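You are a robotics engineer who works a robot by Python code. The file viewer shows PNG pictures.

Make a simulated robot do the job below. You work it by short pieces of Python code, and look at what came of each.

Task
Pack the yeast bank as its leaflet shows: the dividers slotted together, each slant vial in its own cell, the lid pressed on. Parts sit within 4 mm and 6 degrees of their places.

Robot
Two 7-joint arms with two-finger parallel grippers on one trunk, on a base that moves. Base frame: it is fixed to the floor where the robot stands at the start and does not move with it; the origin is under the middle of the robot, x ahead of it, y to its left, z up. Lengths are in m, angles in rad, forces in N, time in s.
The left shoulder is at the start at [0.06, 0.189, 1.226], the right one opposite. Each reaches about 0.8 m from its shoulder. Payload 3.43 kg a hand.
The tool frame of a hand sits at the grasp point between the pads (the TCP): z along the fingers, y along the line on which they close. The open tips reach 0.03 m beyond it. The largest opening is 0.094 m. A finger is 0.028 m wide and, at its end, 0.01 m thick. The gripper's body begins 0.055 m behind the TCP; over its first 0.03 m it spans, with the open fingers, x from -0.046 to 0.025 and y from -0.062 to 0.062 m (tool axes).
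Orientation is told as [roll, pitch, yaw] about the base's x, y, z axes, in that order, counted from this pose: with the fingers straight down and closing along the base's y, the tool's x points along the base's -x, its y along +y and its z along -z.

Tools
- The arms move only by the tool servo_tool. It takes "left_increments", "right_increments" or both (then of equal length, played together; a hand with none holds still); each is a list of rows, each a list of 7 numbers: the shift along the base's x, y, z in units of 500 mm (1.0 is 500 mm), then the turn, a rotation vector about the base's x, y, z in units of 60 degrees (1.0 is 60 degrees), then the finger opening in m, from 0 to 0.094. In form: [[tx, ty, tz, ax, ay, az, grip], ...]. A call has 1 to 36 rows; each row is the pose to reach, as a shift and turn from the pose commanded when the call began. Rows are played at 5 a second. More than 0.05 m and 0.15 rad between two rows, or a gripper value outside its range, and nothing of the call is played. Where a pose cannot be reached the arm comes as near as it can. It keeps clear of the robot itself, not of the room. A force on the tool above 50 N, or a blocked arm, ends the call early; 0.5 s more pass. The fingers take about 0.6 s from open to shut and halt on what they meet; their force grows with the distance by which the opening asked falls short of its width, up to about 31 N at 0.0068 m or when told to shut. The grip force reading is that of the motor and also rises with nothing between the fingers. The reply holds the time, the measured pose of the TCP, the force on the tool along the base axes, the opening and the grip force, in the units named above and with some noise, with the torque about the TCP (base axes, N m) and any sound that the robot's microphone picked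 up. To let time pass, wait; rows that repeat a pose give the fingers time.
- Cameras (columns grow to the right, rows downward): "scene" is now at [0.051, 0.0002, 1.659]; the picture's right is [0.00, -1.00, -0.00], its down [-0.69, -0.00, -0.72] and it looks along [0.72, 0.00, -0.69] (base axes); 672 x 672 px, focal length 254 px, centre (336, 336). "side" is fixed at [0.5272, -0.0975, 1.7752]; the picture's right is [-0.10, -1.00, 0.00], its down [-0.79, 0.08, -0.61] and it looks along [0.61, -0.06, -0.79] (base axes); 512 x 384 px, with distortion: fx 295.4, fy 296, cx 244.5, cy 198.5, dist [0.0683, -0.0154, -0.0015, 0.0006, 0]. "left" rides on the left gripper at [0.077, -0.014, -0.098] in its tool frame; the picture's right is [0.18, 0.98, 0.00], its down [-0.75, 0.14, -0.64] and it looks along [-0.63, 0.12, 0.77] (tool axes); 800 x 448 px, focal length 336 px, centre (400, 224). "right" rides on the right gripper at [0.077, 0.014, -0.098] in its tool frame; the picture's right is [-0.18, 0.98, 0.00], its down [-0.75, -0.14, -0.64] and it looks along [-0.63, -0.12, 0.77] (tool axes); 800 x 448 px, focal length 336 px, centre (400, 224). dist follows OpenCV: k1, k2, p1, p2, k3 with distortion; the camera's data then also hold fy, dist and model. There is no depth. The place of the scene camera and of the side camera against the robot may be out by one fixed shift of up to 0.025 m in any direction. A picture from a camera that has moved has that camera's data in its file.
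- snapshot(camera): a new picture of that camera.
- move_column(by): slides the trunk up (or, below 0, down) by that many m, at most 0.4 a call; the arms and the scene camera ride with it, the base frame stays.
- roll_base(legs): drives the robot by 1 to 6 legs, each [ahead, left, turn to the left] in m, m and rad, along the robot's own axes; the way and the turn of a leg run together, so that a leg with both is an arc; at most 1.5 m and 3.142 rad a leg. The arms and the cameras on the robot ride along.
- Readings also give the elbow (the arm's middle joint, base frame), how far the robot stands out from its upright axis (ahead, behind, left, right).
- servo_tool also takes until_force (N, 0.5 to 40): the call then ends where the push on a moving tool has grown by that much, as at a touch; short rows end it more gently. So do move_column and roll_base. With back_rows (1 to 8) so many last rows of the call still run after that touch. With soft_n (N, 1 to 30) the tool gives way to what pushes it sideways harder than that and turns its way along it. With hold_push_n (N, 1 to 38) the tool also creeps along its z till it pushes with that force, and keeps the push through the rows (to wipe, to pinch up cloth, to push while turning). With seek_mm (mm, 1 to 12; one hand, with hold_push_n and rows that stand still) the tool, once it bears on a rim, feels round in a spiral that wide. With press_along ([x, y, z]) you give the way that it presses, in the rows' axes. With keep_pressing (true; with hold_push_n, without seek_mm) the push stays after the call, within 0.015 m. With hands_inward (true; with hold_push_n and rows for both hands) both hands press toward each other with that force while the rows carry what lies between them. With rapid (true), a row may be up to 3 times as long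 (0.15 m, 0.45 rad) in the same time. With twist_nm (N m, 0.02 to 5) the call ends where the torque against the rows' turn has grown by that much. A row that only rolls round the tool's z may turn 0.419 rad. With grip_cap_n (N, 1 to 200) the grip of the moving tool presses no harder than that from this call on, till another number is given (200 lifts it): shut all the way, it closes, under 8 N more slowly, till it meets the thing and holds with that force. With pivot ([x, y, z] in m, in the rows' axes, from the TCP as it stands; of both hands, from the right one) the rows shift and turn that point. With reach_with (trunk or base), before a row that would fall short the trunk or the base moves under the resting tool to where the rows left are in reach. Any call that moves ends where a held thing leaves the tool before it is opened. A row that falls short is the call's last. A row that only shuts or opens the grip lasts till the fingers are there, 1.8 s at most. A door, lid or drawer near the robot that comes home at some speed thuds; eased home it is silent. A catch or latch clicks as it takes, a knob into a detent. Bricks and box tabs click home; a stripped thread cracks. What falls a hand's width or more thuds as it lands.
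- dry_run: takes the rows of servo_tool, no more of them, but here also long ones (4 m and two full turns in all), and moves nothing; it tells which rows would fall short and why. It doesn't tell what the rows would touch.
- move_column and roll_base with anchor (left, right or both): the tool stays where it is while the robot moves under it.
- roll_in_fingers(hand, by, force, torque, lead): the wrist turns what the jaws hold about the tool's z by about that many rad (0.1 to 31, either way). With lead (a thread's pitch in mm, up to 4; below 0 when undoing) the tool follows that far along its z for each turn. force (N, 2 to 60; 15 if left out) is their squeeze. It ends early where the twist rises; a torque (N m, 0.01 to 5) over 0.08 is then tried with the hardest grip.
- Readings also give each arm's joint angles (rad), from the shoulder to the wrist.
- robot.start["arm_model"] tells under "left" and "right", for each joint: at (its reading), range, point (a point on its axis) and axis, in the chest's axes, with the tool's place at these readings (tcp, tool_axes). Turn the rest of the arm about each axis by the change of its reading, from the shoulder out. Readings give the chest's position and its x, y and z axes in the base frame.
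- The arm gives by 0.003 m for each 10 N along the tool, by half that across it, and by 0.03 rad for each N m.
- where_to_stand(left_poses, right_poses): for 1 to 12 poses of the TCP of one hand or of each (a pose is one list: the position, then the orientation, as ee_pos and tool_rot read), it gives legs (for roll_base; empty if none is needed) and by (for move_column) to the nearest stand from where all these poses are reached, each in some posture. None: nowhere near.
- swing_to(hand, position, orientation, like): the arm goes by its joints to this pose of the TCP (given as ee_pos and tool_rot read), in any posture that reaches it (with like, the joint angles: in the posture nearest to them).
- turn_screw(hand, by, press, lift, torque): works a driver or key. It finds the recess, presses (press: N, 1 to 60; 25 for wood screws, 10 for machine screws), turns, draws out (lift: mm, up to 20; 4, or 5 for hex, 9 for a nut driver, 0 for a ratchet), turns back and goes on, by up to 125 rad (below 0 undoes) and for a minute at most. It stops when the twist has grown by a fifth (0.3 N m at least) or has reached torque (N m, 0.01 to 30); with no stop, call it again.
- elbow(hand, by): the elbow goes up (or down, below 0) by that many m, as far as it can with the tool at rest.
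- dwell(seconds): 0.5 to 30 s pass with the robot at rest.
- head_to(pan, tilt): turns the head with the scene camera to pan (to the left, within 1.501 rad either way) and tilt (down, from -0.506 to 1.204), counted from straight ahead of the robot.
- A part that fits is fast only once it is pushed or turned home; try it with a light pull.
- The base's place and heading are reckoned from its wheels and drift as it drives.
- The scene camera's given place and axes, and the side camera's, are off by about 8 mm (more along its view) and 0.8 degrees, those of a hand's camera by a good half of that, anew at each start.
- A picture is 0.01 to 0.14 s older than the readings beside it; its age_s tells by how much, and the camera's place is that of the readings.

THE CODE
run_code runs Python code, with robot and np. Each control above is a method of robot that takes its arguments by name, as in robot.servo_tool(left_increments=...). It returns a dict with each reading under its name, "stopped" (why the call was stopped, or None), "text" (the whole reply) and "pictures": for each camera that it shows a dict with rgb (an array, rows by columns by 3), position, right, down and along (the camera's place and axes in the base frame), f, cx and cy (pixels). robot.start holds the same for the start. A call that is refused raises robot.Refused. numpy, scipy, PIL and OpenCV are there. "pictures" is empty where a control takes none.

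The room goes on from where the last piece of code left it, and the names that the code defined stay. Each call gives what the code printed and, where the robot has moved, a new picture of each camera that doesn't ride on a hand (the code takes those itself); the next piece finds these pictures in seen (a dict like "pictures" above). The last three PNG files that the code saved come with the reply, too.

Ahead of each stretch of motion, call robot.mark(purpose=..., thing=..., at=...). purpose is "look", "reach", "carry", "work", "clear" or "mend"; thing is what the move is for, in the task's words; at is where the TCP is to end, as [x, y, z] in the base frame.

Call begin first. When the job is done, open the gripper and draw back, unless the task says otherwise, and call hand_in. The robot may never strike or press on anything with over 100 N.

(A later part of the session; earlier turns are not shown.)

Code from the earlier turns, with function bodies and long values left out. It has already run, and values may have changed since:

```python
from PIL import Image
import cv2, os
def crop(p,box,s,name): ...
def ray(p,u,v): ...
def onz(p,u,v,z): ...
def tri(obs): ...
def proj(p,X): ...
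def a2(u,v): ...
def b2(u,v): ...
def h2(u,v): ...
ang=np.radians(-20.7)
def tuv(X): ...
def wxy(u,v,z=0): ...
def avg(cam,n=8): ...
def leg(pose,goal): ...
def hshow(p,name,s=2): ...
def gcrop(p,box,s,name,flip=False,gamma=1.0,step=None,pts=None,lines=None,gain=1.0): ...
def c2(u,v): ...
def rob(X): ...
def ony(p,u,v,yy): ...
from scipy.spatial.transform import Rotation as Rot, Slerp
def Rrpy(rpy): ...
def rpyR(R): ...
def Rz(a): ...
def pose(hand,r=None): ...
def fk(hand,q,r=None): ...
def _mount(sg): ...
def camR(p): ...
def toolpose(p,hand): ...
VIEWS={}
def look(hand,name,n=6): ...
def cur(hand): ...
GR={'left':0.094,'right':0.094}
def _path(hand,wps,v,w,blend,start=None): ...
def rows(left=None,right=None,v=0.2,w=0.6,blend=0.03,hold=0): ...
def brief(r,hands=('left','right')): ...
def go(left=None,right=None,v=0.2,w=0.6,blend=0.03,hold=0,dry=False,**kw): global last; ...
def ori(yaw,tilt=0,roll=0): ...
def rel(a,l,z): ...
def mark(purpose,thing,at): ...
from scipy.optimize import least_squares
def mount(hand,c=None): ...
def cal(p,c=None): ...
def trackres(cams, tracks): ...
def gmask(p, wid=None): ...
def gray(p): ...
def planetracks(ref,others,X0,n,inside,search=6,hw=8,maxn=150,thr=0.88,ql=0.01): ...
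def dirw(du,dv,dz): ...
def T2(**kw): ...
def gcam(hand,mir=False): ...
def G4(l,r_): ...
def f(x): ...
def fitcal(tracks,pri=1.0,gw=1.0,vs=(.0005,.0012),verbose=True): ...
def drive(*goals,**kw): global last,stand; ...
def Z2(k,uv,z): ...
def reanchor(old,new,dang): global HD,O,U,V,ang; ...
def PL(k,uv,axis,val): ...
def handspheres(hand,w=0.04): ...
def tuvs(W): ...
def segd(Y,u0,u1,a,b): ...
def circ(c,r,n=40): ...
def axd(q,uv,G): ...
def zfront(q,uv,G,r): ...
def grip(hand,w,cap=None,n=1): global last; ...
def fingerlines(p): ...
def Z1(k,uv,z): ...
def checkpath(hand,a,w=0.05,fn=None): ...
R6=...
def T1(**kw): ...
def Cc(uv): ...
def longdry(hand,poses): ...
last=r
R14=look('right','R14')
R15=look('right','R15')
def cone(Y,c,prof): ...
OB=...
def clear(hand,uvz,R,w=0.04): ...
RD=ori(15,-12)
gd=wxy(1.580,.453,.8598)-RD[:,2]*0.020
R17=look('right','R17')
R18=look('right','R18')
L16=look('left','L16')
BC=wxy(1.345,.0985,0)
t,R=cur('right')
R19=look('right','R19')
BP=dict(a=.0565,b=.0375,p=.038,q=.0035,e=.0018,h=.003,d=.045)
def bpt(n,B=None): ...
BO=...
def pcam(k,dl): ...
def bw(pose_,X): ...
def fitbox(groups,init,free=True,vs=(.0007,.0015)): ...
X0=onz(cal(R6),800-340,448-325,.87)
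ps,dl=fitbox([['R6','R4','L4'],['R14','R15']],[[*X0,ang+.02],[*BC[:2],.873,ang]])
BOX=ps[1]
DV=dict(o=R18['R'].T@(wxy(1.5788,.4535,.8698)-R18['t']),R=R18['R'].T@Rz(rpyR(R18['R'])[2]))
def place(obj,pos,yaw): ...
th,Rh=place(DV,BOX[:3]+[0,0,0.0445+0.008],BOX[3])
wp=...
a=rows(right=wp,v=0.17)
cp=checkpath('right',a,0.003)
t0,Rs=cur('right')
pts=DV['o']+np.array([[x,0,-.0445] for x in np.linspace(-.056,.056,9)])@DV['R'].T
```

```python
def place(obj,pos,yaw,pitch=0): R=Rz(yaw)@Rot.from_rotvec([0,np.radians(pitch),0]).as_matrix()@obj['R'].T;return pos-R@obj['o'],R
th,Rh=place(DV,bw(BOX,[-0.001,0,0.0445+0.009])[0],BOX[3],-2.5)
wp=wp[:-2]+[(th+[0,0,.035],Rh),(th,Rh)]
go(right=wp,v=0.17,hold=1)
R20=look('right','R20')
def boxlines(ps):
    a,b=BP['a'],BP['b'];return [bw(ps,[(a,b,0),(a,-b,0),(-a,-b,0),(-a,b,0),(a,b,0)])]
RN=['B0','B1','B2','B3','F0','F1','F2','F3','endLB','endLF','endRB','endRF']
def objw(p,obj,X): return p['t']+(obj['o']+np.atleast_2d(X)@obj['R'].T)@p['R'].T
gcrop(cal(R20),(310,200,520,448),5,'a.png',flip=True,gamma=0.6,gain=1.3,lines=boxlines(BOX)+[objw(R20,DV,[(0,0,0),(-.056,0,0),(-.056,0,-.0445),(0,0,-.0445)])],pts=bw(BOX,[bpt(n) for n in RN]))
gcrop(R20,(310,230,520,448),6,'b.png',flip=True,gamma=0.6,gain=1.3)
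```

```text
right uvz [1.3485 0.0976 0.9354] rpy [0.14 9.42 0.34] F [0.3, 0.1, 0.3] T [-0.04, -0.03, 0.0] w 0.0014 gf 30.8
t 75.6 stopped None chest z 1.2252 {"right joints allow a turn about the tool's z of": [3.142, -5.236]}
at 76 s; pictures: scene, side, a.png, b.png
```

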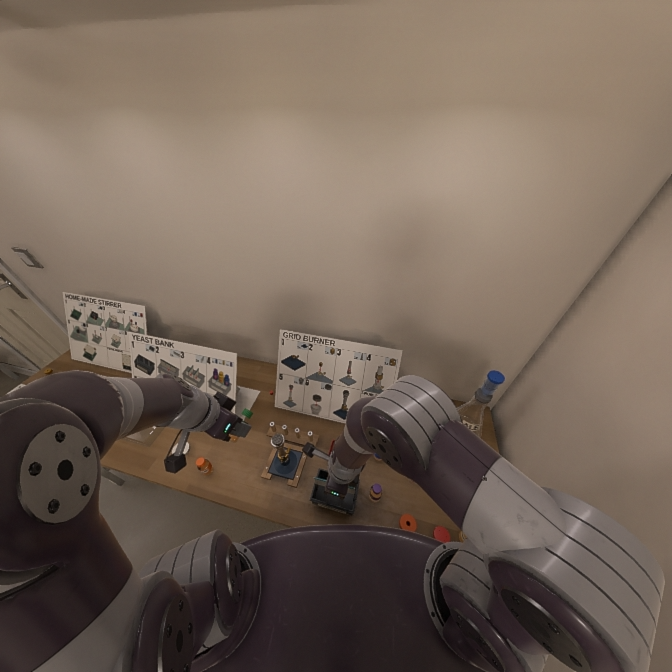

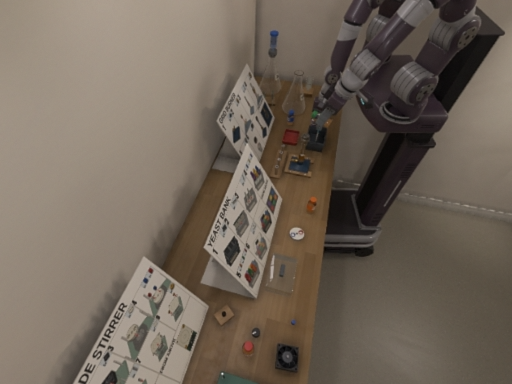

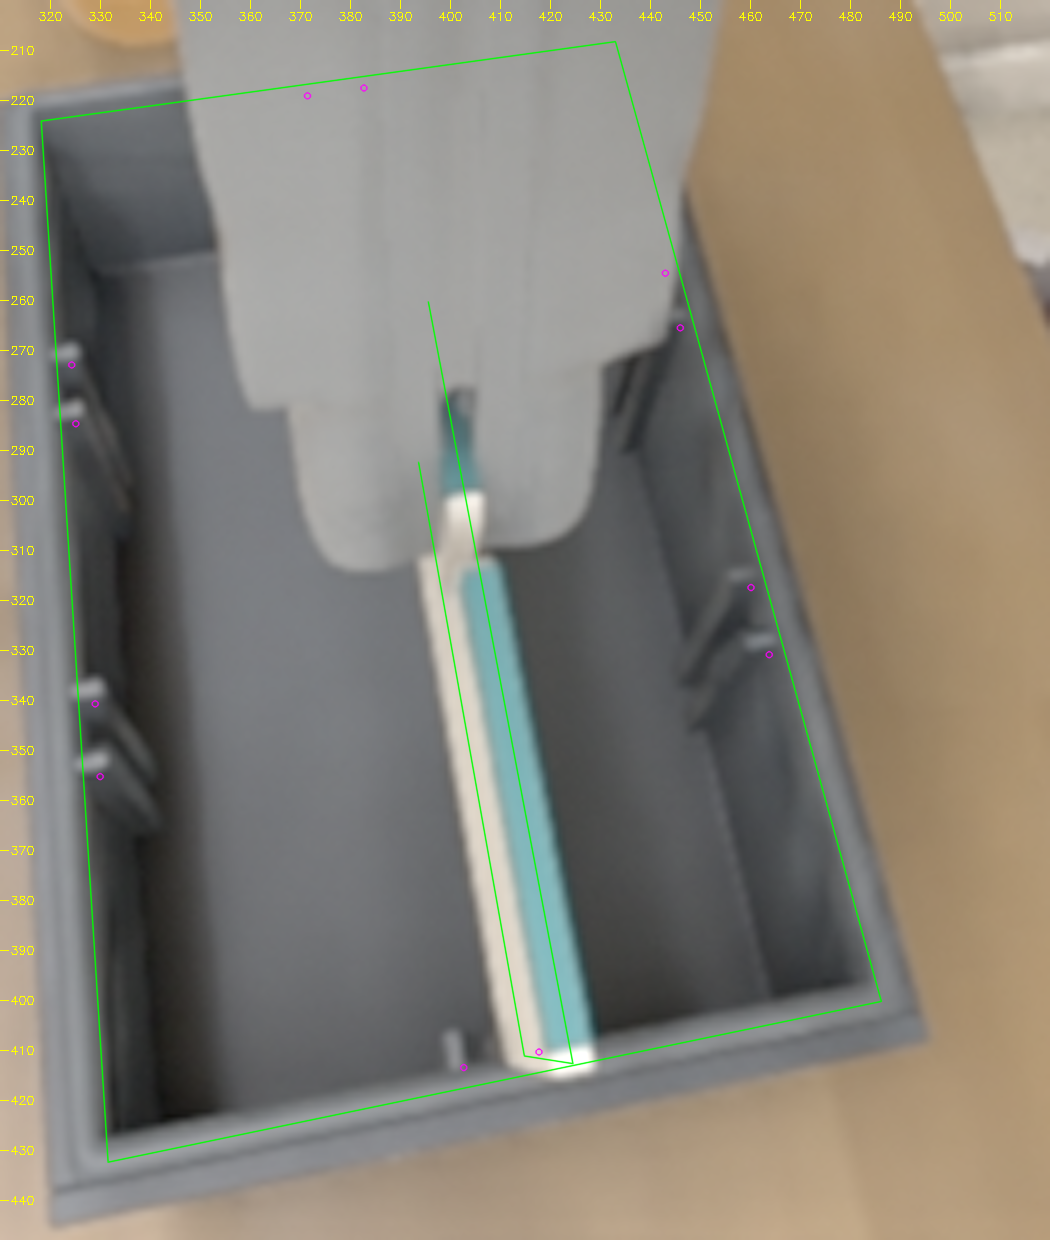

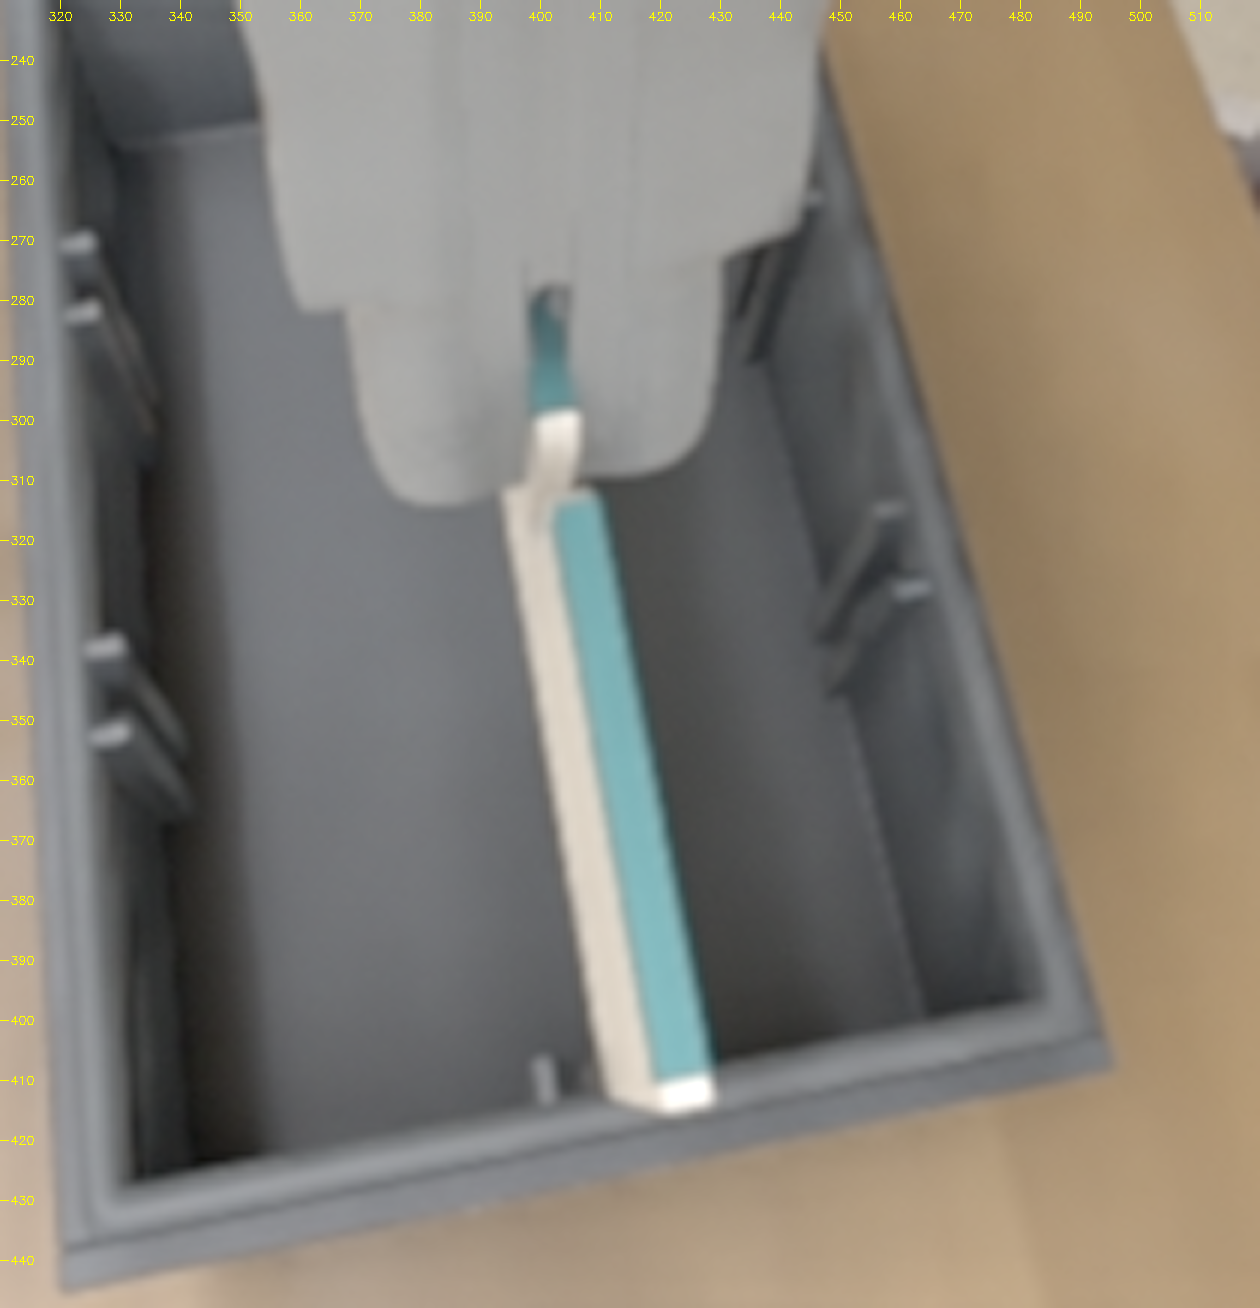

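```python
def fit1(k,obs,ps0,zs=0.0007):
    q=cal(VIEWS[k]);X=[bpt(n) if isinstance(n,str) else np.array(n) for n in obs];uv=np.array(list(obs.values()))
    f=lambda x:np.r_[(([800,448]-proj(q,bw(x,X)))-uv).ravel()/0.4,(x[2]-ps0[2])/zs]
    s=least_squares(f,ps0,x_scale=1e-3,loss='soft_l1');print('box',tuv(s.x[:3]),'yaw',np.degrees(s.x[3]-ang).round(2),'rms px',round(np.sqrt((s.fun[:-1]**2).mean())*.4,2));return s.x
def inbox(ps,W): return (np.atleast_2d(W)-ps[:3])@Rz(ps[3])
BO['R20']=dict(B0=(323,270.5),B1=(323.8,282),B2=(327.5,337.8),B3=(328.3,352.3),F1=(444.5,263),F2=(457.8,314.8),F3=(461.5,328),endLB=(400.7,410),rimLB=(331,427.3),rimLF=(484.5,396.3),floRB=(330,254.7))
B20=fit1('R20',BO['R20'],BOX)
DC=[(-.0564,0,-.0445),(.0556,0,-.0445)]
print('corners in box mm',inbox(B20,objw(R20,DV,DC))*1e3)
def trackbox(ref,psref,k,names,ps0=None,hw=5,search=7):
    # follow the box's points from a measured view into a new one through the rim plane
    ps0=psref if ps0 is None else ps0;A=cal(VIEWS[ref]);B=cal(VIEWS[k]);sq=[(.06,.04,0),(.06,-.04,0),(-.06,-.04,0),(-.06,.04,0)]
    Hm=cv2.getPerspectiveTransform(np.float32(proj(A,bw(psref,sq))-.5),np.float32(proj(B,bw(ps0,sq))-.5))
    gA=cv2.warpPerspective(gray(A),Hm,(800,448),flags=cv2.INTER_CUBIC);gB=gray(B);obs={}
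    for n in names:
        c=proj(B,bw(ps0,bpt(n) if isinstance(n,str) else np.array(n)))[0];x,y=np.round(c-.5).astype(int)
        if min(x,y)<hw+search or x>799-hw-search or y>447-hw-search:continue
        cc=cv2.matchTemplate(gB[y-hw-search:y+hw+search+1,x-hw-search:x+hw+search+1],gA[y-hw:y+hw+1,x-hw:x+hw+1],cv2.TM_CCOEFF_NORMED)
        j,i=np.unravel_index(cc.argmax(),cc.shape)
        if cc[j,i]<0.85 or min(i,j)==0 or max(i,j)==2*search:continue
        dx=.5*(cc[j,i-1]-cc[j,i+1])/(cc[j,i-1]+cc[j,i+1]-2*cc[j,i]);dy=.5*(cc[j-1,i]-cc[j+1,i])/(cc[j-1,i]+cc[j+1,i]-2*cc[j,i])
        obs[n]=tuple([800,448]-(c+[i-search+dx,j-search+dy]))
    print(len(obs),'of',len(names));return fit1(k,obs,ps0)
def placept(obj,pt,ps,tgt,pitch=0,yaw=0):
    R=Rz(ps[3]+np.radians(yaw))@Rot.from_rotvec([0,np.radians(pitch),0]).as_matrix()@obj['R'].T
    return bw(ps,tgt)[0]-R@(obj['o']+obj['R']@np.array(pt)),R
go(right=[placept(DV,DC[0],B20,(-.055,0,.002),-2.5)],v=0.02)
R21=look('right','R21')
TN=['B0','B1','B2','B3','F2','F3','rimLB','rimLF','rimRB']
B21=trackbox('R20',B20,'R21',TN);print('corners in box mm',inbox(B21,objw(R21,DV,DC))*1e3)
gcrop(R21,(370,370,460,440),8,'a.png',flip=True,gamma=0.6,gain=1.2)
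```

```text
box [1.3488 0.0998 0.8706] yaw 0.12 rms px 0.51
corners in box mm [[-57.2745  -2.2456   8.1216]
 [ 54.6036  -1.8859  13.3343]]
right uvz [1.3521 0.1003 0.9279] rpy [ 0.23  9.37 -0.25] F [-0.9, 0.1, 0.0] T [0.0, 0.06, 0.03] w 0.0014 gf 31.1
t 76.9 stopped None chest z 1.2252 {"right joints allow a turn about the tool's z of": [3.142, -5.236]}
8 of 9
box [1.3491 0.0996 0.8699] yaw -0.0 rms px 0.18
corners in box mm [[-54.0093   1.2438   1.2629]
 [ 57.8635   0.6663   6.5685]]
at 77 s; pictures: scene, side, a.png
```

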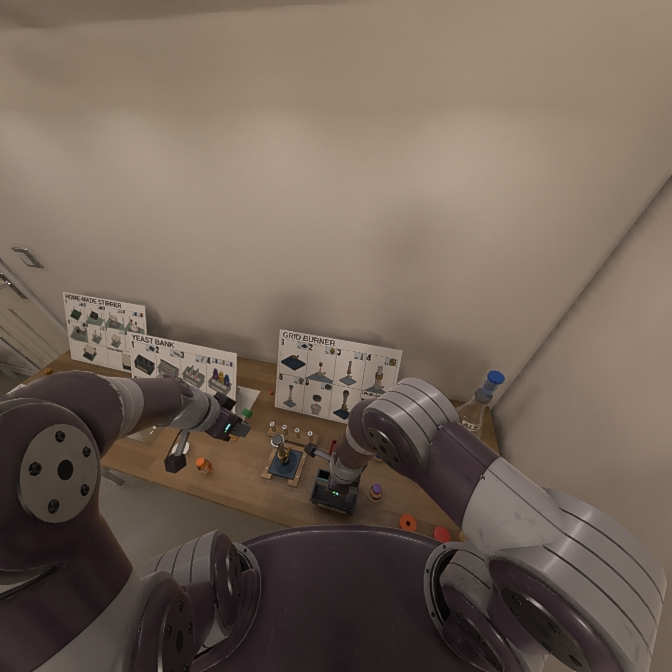

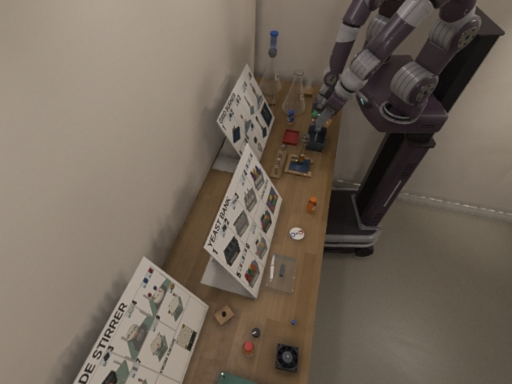

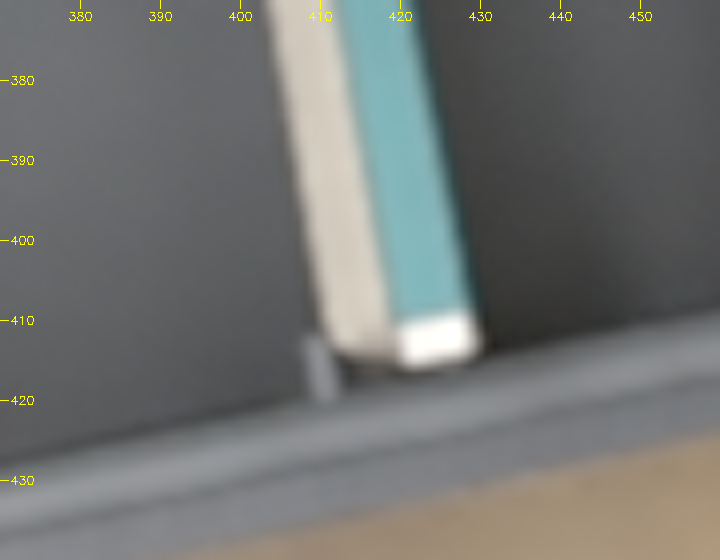

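```python
mark('work','long divider',placept(DV,DC[0],B21,(-.0565,0,-.0456))[0])
def seq(hand,poses,grips=None,**kw):
    global last
    t0,Rs=cur(hand);grips=grips or [GR[hand]]*len(poses)
    rw=[[float(a) for a in (*((np.array(p)-t0)/.5),*(Rot.from_matrix(R@Rs.T).as_rotvec()/(np.pi/3)),g)] for (p,R),g in zip(poses,grips)]
    r=robot.servo_tool(**{hand+'_increments':rw},**kw);last=r;GR[hand]=grips[-1];brief(r,[hand]);return r
def brief(r,hands=('left','right')):
    for h in hands:
        t,R=cur(h);print(h,'uvz',tuv(t),'rpy',np.degrees(rpyR(R)-[0,0,ang]).round(2),'F',r[h+'_contact_force'],'T',r[h+'_torque'],'w',r[h+'_gripper_width'],'gf',r[h+'_finger_force'])
    std=set(robot.start.keys())
    print(' t',r['time_s'],'stopped',r['stopped'],'chest z',r['chest position'][2],{k:v for k,v in r.items() if k not in std and 'allow a turn' not in k and 'stopped in' not in k})
seq('right',[placept(DV,DC[0],B21,x,p_) for x,p_ in [((-.0548,.0006,0),-2.6),((-.0553,.0003,-.002),-2.6),((-.0562,.0002,-.003),-2.6),((-.0568,.0002,-.0033),-2.5),((-.0568,.0002,-.004),-1.7),((-.0567,.0002,-.005),-0.8),((-.0565,.0002,-.007),0),((-.0564,.0002,-.010),0)]],until_force=5)
R22=look('right','R22')
B22=trackbox('R20',B20,'R22',TN,B21);print('corners in box mm',inbox(B22,objw(R22,DV,DC))*1e3)
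gcrop(R22,(300,190,520,448),4,'a.png',flip=True,gamma=0.6,gain=1.2)
```

```text
right uvz [1.3517 0.1004 0.9135] rpy [-0.37 12.01 -0.05] F [0.7, 0.1, 0.0] T [-0.01, 0.03, -0.02] w 0.0014 gf 31.4
 t 78.8 stopped None chest z 1.2252 {}
8 of 9
box [1.348  0.1006 0.8696] yaw 0.06 rms px 0.24
corners in box mm [[-55.8501  -0.5583 -10.1939]
 [ 56.1498  -0.6234 -10.043 ]]
at 79 s; pictures: scene, side, a.png
```

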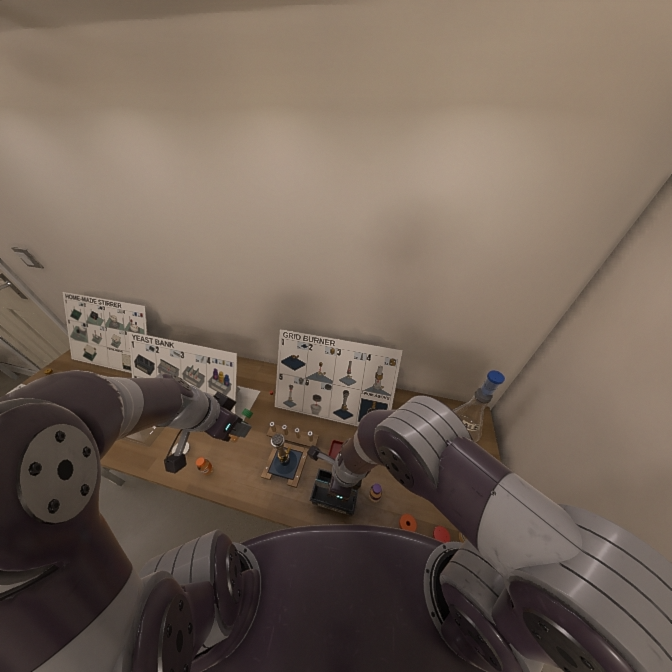

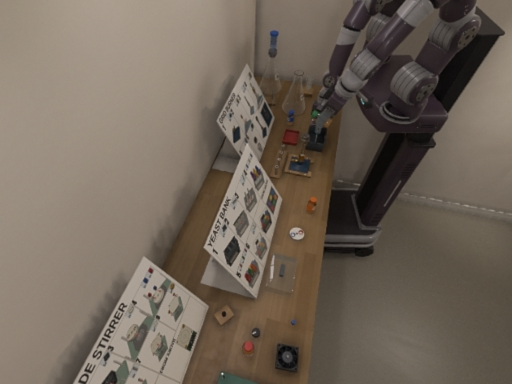

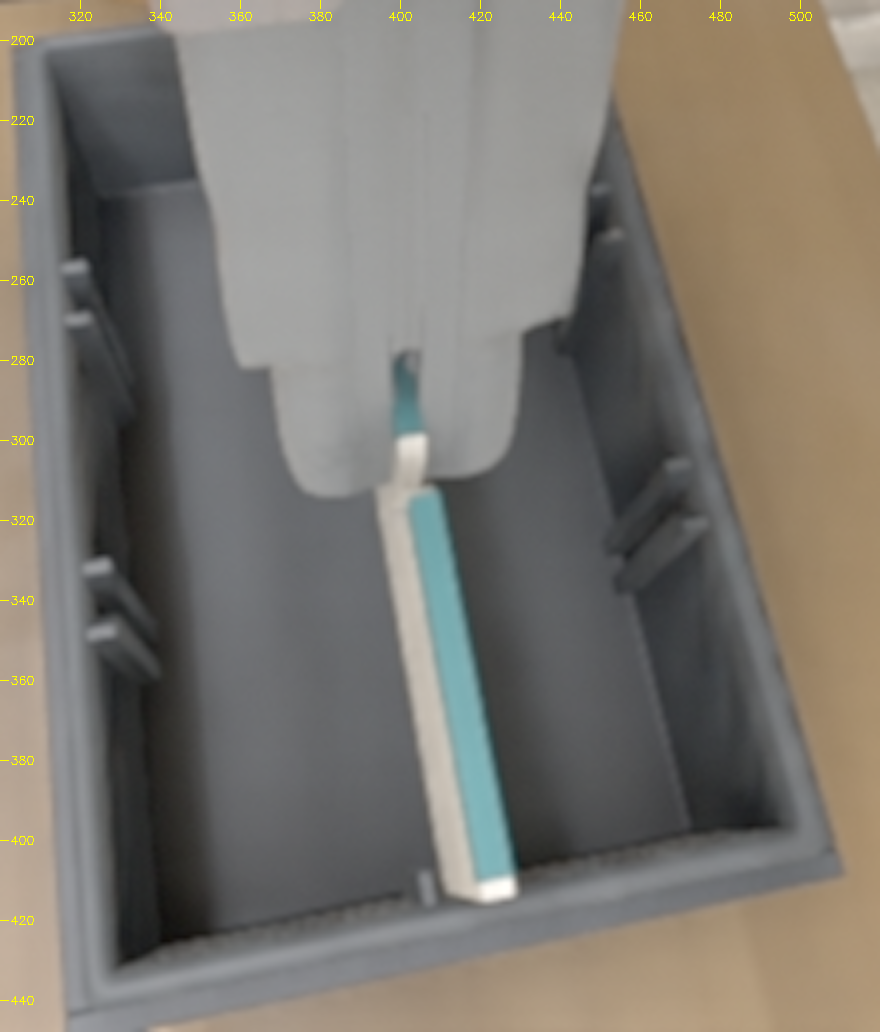

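```python
t,R=cur('right')
seq('right',[(t+[0,0,-z],R) for z in (.003,.008,.013,.018,.023,.028,.032,.035,.037,.039,.040)],until_force=6)
R23=look('right','R23')
B23=trackbox('R22',B22,'R23',TN,B22);print('corners in box mm',inbox(B23,objw(R23,DV,DC))*1e3)
gcrop(R23,(270,170,550,448),3,'a.png',flip=True,gamma=0.6,gain=1.2)
```

```text
right uvz [1.3518 0.0986 0.8792] rpy [-0.26 12.15  0.12] F [-0.5, 0.2, -0.7] T [0.02, 0.01, 0.0] w 0.0014 gf 31.4
 t 81.3 stopped stopped in row 10 (right hand): the force on the tool changed by as much as was asked; the commanded pose now lies on the row's line, as far along as the tool got chest z 1.2236 {}
6 of 9
box [1.3486 0.0983 0.8699] yaw 0.22 rms px 0.23
corners in box mm [[-56.4353   0.0322 -44.592 ]
 [ 55.5645  -0.0587 -44.7194]]
at 81 s; pictures: scene, side, a.png
```

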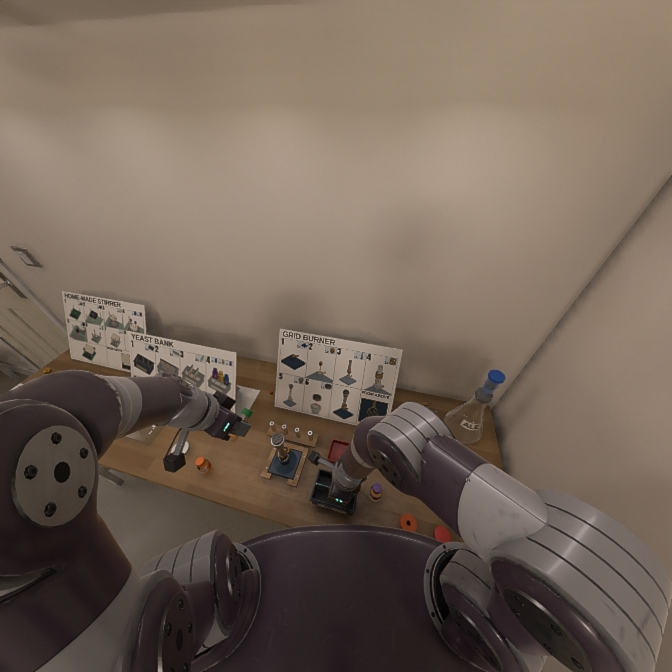

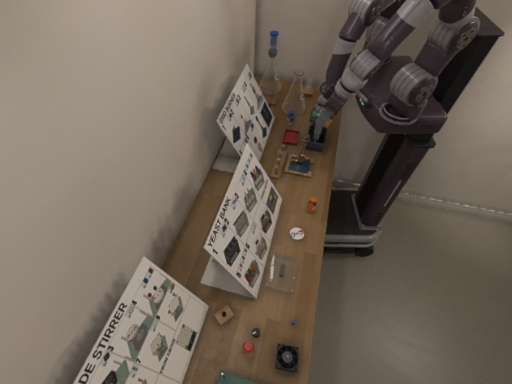

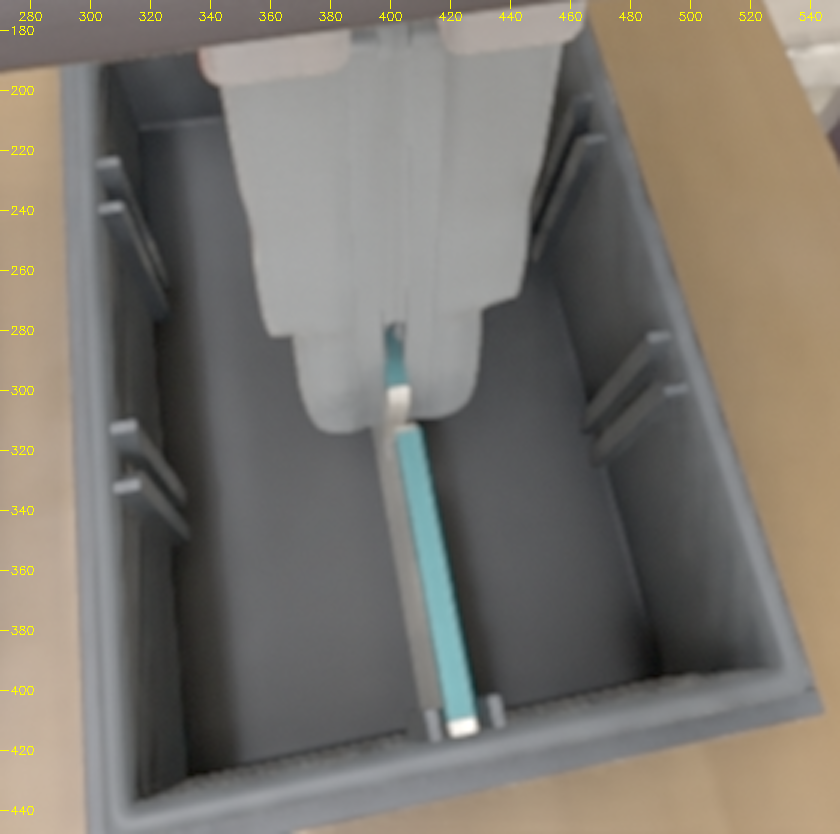

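```python
t,R=cur('right')
mark('clear','long divider',t+[0,0,.06])
grip('right',0.022)
go(right=[(t+[0,0,.06],R)],v=0.12)
R24=look('right','R24');gcrop(R24,(300,190,520,448),3,'a.png',flip=True,gamma=0.6,gain=1.2)
B24=trackbox('R22',B22,'R24',TN,B23)
RS=ori(15,-4);d15=dirw(np.cos(np.radians(15)),np.sin(np.radians(15)),0)
def shortgrip(c): return wxy(*c,.8698-0.0075)+0.0175*d15-RS[:,2]*0.022
gs=shortgrip((1.6037,.3662));print(clear('right',tuv(gs),RS,.024),clear('right',tuv(shortgrip((1.592,.4097))),RS,.024))
wp=[(wxy(1.39,.135,1.04),ori(5,-10)),(wxy(1.53,.29,1.09),ori(12,-6)),(wxy(1.608,.365,1.04),RS),(gs+[0,0,0.045],RS,0.022)]
cp=checkpath('right',rows(right=wp,v=0.18),0.024);print(cp)
d=go(right=wp+[(gs,RS)],v=0.18,dry=True)
if min(cp.values())>0.015 and 'every row' in d['text']:
    mark('reach','short divider',gs)
    go(right=wp,v=0.18,hold=1)
    R25=look('right','R25');gcrop(R25,(300,220,500,448),5,'b.png',flip=True,gamma=0.7)
```

```text
right uvz [1.3523 0.0983 0.8788] rpy [-0.26 12.14  0.12] F [-0.5, -0.9, 0.1] T [0.05, -0.03, 0.02] w 0.0222 gf 0.1
 t 81.9 stopped None chest z 1.2237 {'left_mean force': [0.17, 0.03, -0.4], 'right_mean force': [-0.21, -0.2, 0.14]}
right uvz [1.3508 0.0997 0.9402] rpy [-0.11 12.28  0.13] F [-0.2, 0.1, 1.5] T [-0.03, -0.01, -0.03] w 0.0222 gf 0.1
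 t 83.3 stopped None chest z 1.2237 {}
6 of 9
box [1.3473 0.0994 0.8707] yaw 0.35 rms px 0.11
{'wall': 0.097, 'wall2': 0.158, 'l2': 0.546, 'l3': 0.062, 'saison': 0.051, 'ale': 0.027, 'burner': 0.386, 'tube': 0.138} {'wall': 0.054, 'wall2': 0.17, 'l2': 0.54, 'l3': 0.033, 'saison': 0.086, 'ale': 0.026, 'burner': 0.4, 'tube': 0.182}
{'wall': 0.097, 'wall2': 0.158, 'l2': 0.344, 'l3': 0.079, 'saison': 0.031, 'ale': 0.027, 'burner': 0.108, 'tube': 0.148}
19 rows every row is in reach
right uvz [1.6238 0.3717 0.93  ] rpy [ 0.01  4.19 15.  ] F [0.2, 0.1, 0.5] T [-0.01, 0.01, 0.01] w 0.0222 gf 0.2
 t 88.1 stopped None chest z 1.2229 {}
at 88 s; pictures: scene, side, a.png, b.png
```

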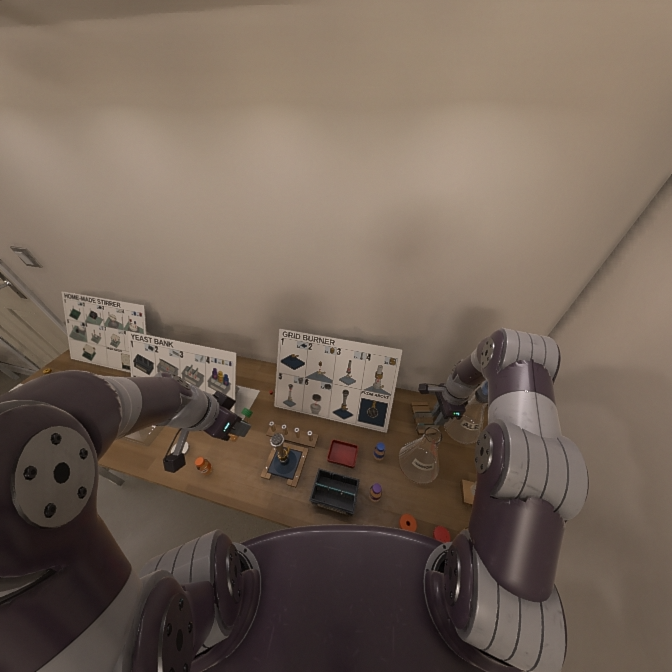

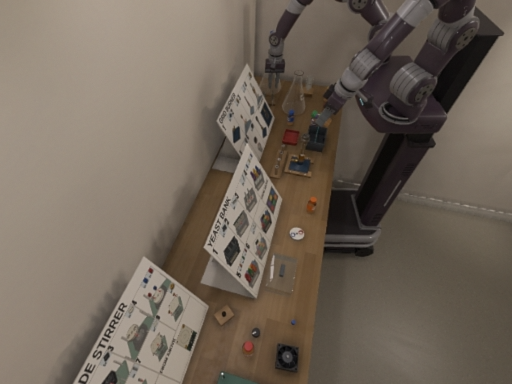

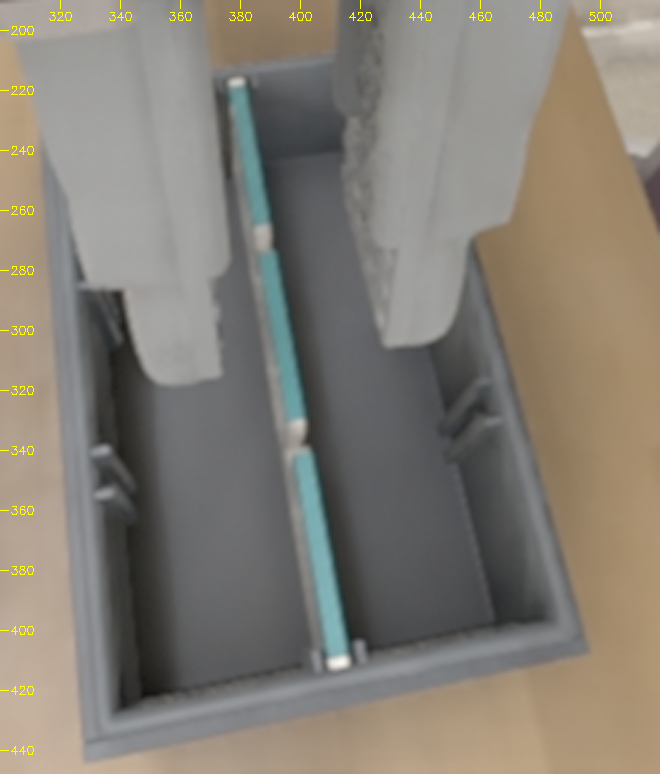

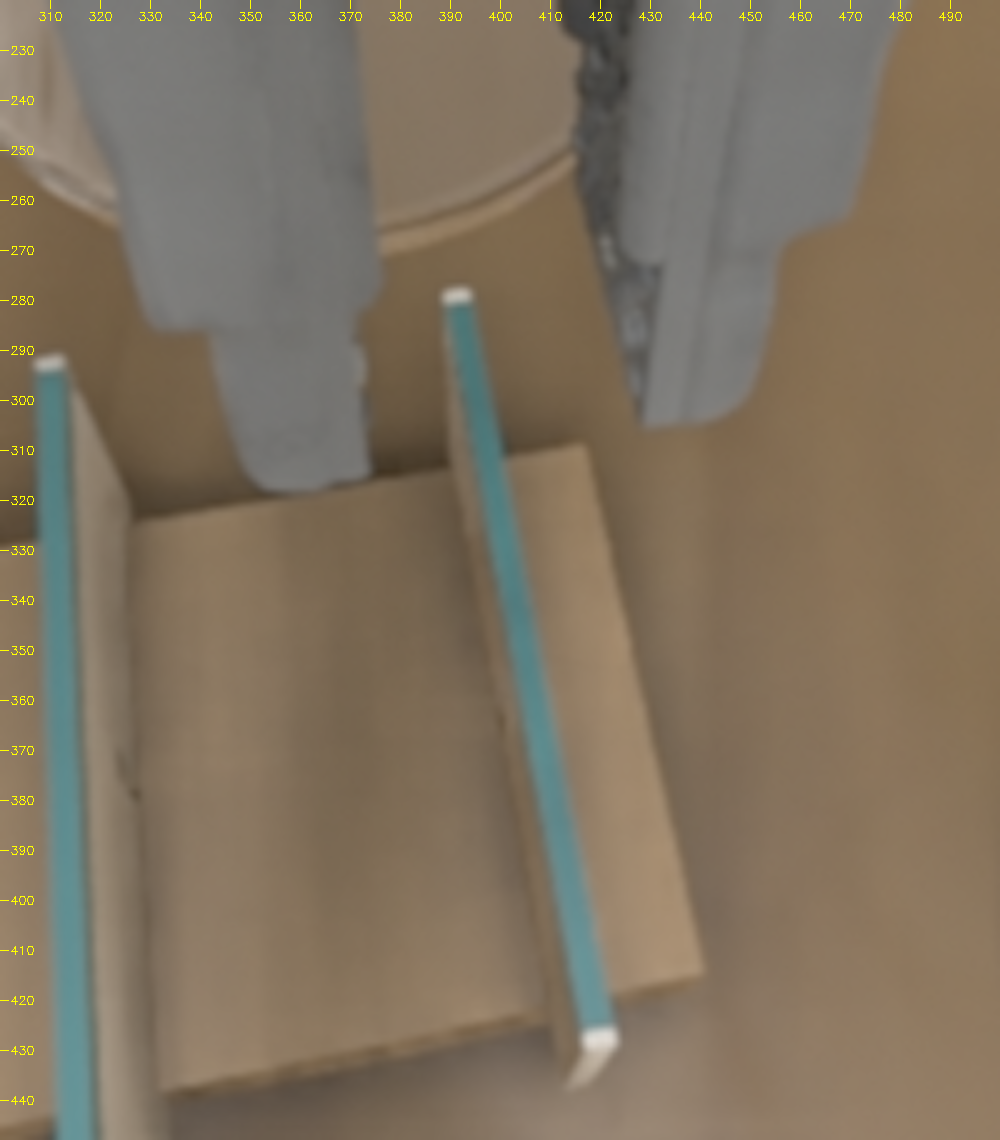

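```python
def shortpose(k,far,near):
    a=Z1(k,far,.8698);b=Z1(k,near,.8698);d=a-b;c=(a+b)/2;y=np.degrees(np.arctan2(d[1],d[0]));print('centre',c,'len',np.linalg.norm(d).round(4),'yaw',y.round(2));return c,y
c,y=shortpose('R25',(391.2,278.2),(420,429))
gs=shortgrip(c[:2]);print(tuv(gs))
go(right=[(gs,RS)],v=0.07)
R26=look('right','R26');gcrop(R26,(350,195,480,448),5,'a.png',flip=True,gamma=0.7)
```

```text
centre [1.6034 0.3656 0.8698] len 0.0744 yaw 15.09
[1.6218 0.3705 0.8842]
right uvz [1.6214 0.3721 0.8827] rpy [-0.1   3.79 15.06] F [-0.2, -0.7, -0.8] T [0.04, -0.01, -0.02] w 0.0222 gf 0.1
 t 89.7 stopped None chest z 1.2229 {}
at 90 s; pictures: scene, side, a.png
```

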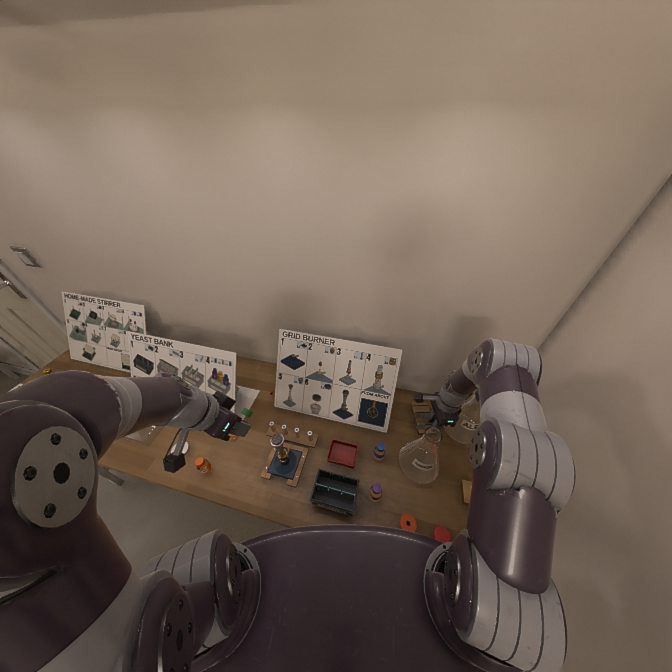

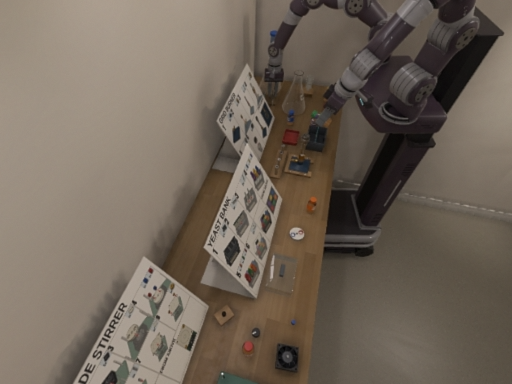

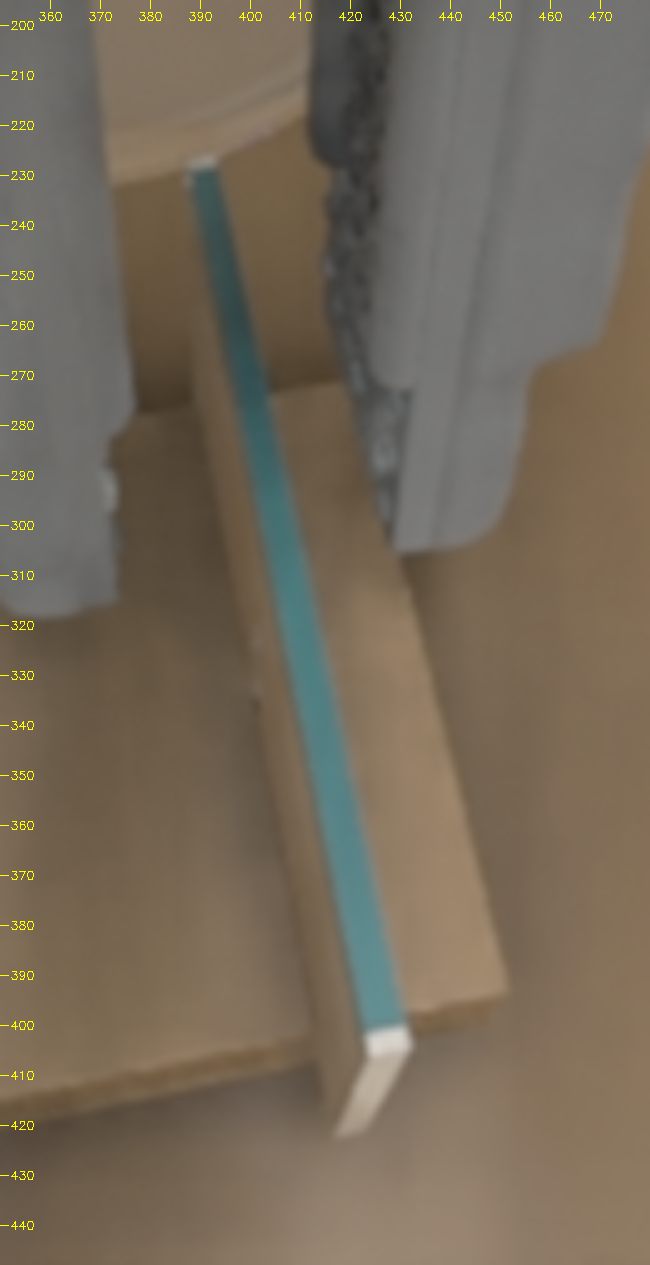

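```python
c,y=shortpose('R26',(390.2,226.5),(428.2,405.2))
def shortobj(p,c):
    o=dict(o=p['R'].T@(wxy(*c)-p['t']),R=p['R'].T@Rz(rpyR(p['R'])[2]));dy=o['o'][1];o['o'][1]=0
    print('fingers span (divider X, mm)',[((np.array([x,0,z])-o['o'])@o['R']*1e3).round(1) for x,z in ((.014,.03),(-.014,.012))],'dy',round(dy*1e3,2));return o,dy
SD,dy=shortobj(R26,c)
t,R=cur('right')
seq('right',[(t+R[:,1]*dy*0.7,R)]*2,grips=[0.0,0.0])
R27=look('right','R27')
SC=[(-.037,0,-.0445),(.037,0,-.0445)]
xs=-BP['p']/2
th,Rh=placept(SD,SC[0],B24,(xs,-.0356,.005),-3.0,90)
t,R=cur('right')
def objclear(hand,a,obj,pts):
    t0,Rs=cur(hand);pts=obj['o']+np.array(pts)@obj['R'].T
    W=np.vstack([tuvs(t0+np.array(x[:3])*.5+pts@(Rot.from_rotvec(np.array(x[3:6])*np.pi/3).as_matrix()@Rs).T) for x in a[hand+'_increments']])
    return {k:round(float(cone(W,*OB[k]).min()),3) for k in OB}
mark('carry','short divider',th-[0,0,.05])
go(right=[(t+[0,0,.03],R)],v=0.06)
R28=look('right','R28')
wp=[(t+[0,0,.09],R),(wxy(1.595,.365,1.10),R),(wxy(1.51,.28,1.11),ori(28,-4)),(wxy(1.37,.15,1.04),ori(72,-2)),(th+[0,0,.035],Rh),(th,Rh)]
a=rows(right=wp,v=0.17);cp=checkpath('right',a,0.003);co=objclear('right',a,SD,[(x,0,-.0445) for x in (-.037,-.018,0,.018,.037)]);print(cp,co)
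d=go(right=wp+[(th-[0,0,.052],Rh)],v=0.17,dry=True)
def same(p1,p2,box):
    x0,y0,x1,y1=box;a,b=[gray(p)[::-1,::-1][y0:y1,x0:x1].copy() for p in (p1,p2)];return float(cv2.matchTemplate(a,b,cv2.TM_CCOEFF_NORMED)[0,0])
sm=same(R27,R28,(415,395,437,412));print('same',sm)
if min(cp.values())>0.015 and min(co.values())>0.02 and 'every row' in d['text'] and sm>0.9:
    go(right=wp,v=0.17,hold=1)
    R29=look('right','R29');gcrop(cal(R29),(320,240,600,448),5,'a.png',flip=True,gamma=0.6,gain=1.3,pts=bw(B24,[bpt(n) for n in RN+['rimLB','rimLF','rimRB','rimRF']]))
```

```text
centre [1.6035 0.3661 0.8698] len 0.0739 yaw 15.22
fingers span (divider X, mm) [array([  2.9,  -0. , -16.1]), array([32.1,  0. ,  0. ])] dy -1.09
right uvz [1.621  0.3718 0.8827] rpy [-0.17  3.85 14.91] F [0.0, 0.5, 0.1] T [-0.02, 0.01, 0.03] w 0.0014 gf 31.0
 t 90.5 stopped None chest z 1.2229 {}
right uvz [1.6217 0.3704 0.9125] rpy [-0.08  3.77 15.03] F [0.1, 0.2, 0.4] T [-0.04, -0.01, 0.02] w 0.0014 gf 30.9
 t 91.8 stopped None chest z 1.2229 {}
{'wall': 0.097, 'wall2': 0.159, 'l2': 0.324, 'l3': 0.077, 'saison': 0.059, 'ale': 0.028, 'burner': 0.084, 'tube': 0.146} {'saison': 0.05, 'ale': 0.035, 'burner': 0.136, 'tube': 0.191}
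23 rows every row is in reach
same 0.8332166075706482
at 92 s; pictures: scene, side
```

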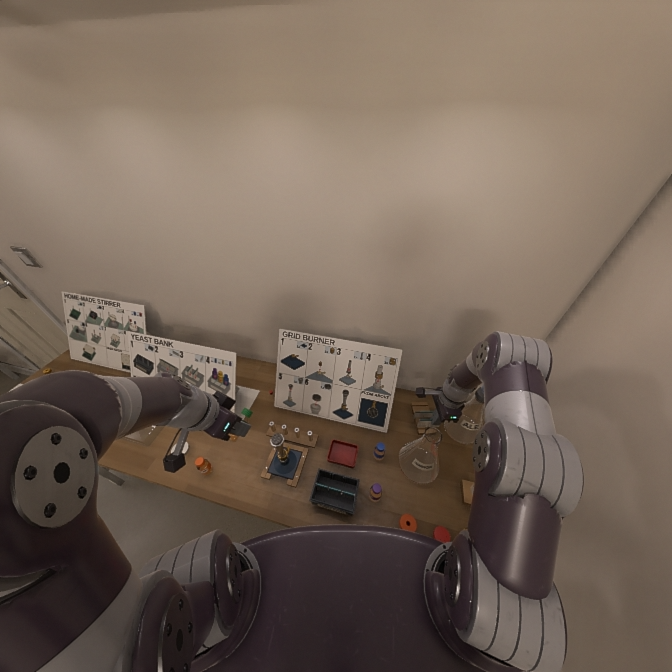

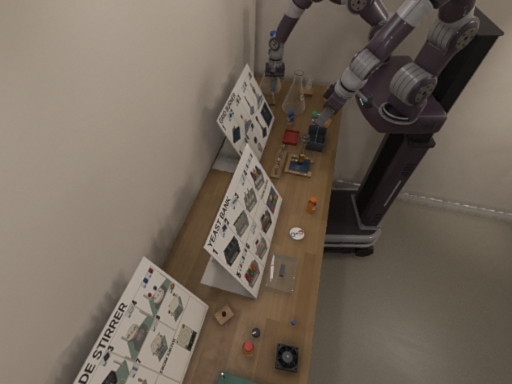

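```python
gcrop(R27,(385,290,455,440),5,'a.png',flip=True,gamma=0.7);gcrop(R28,(385,290,455,440),5,'b.png',flip=True,gamma=0.7)
def join(names,out): 
    im=np.hstack([np.array(Image.open(n)) for n in names])
    for n in names: os.remove(n)
    Image.fromarray(im).save(out)
join(['a.png','b.png'],'c.png')
```

```text
at 92 s; pictures: c.png
```

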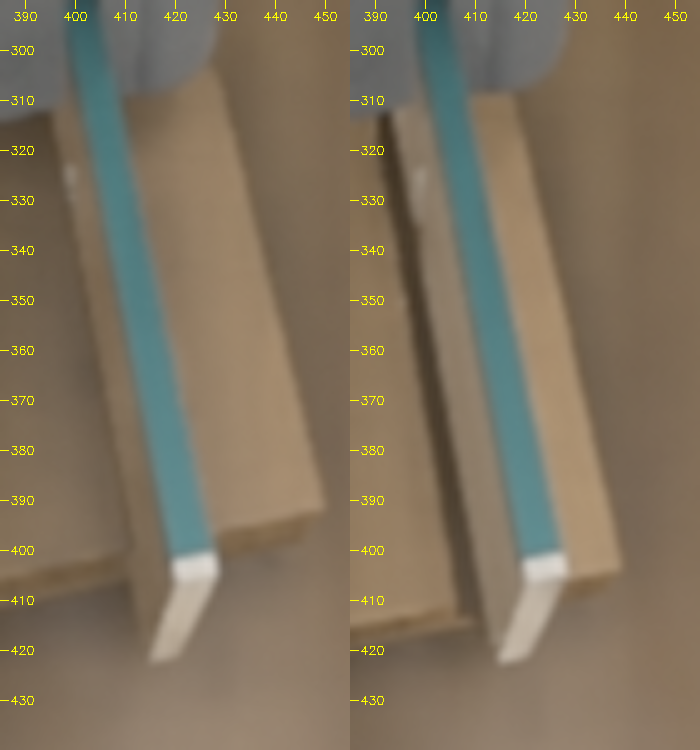

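```python
print('model px top/bottom',[800,448]-proj(cal(R28),objw(R28,SD,[(-.037,0,0),SC[0]])),'seen (424.3,405.7) (417.7,422.2)')
go(right=wp,v=0.17,hold=1)
R29=look('right','R29');gcrop(cal(R29),(320,240,600,448),5,'a.png',flip=True,gamma=0.6,gain=1.3,pts=bw(B24,[bpt(n) for n in RN+['rimLB','rimLF','rimRB','rimRF']]))
```

```text
model px top/bottom [[424.7123 406.1298]
 [417.6066 422.929 ]] seen (424.3,405.7) (417.7,422.2)
right uvz [1.3274 0.1164 0.9368] rpy [-0.    1.04 90.37] F [0.3, 0.8, 0.7] T [0.03, 0.0, 0.01] w 0.0014 gf 30.7
 t 97.3 stopped None chest z 1.224 {}
at 97 s; pictures: scene, side, a.png
```

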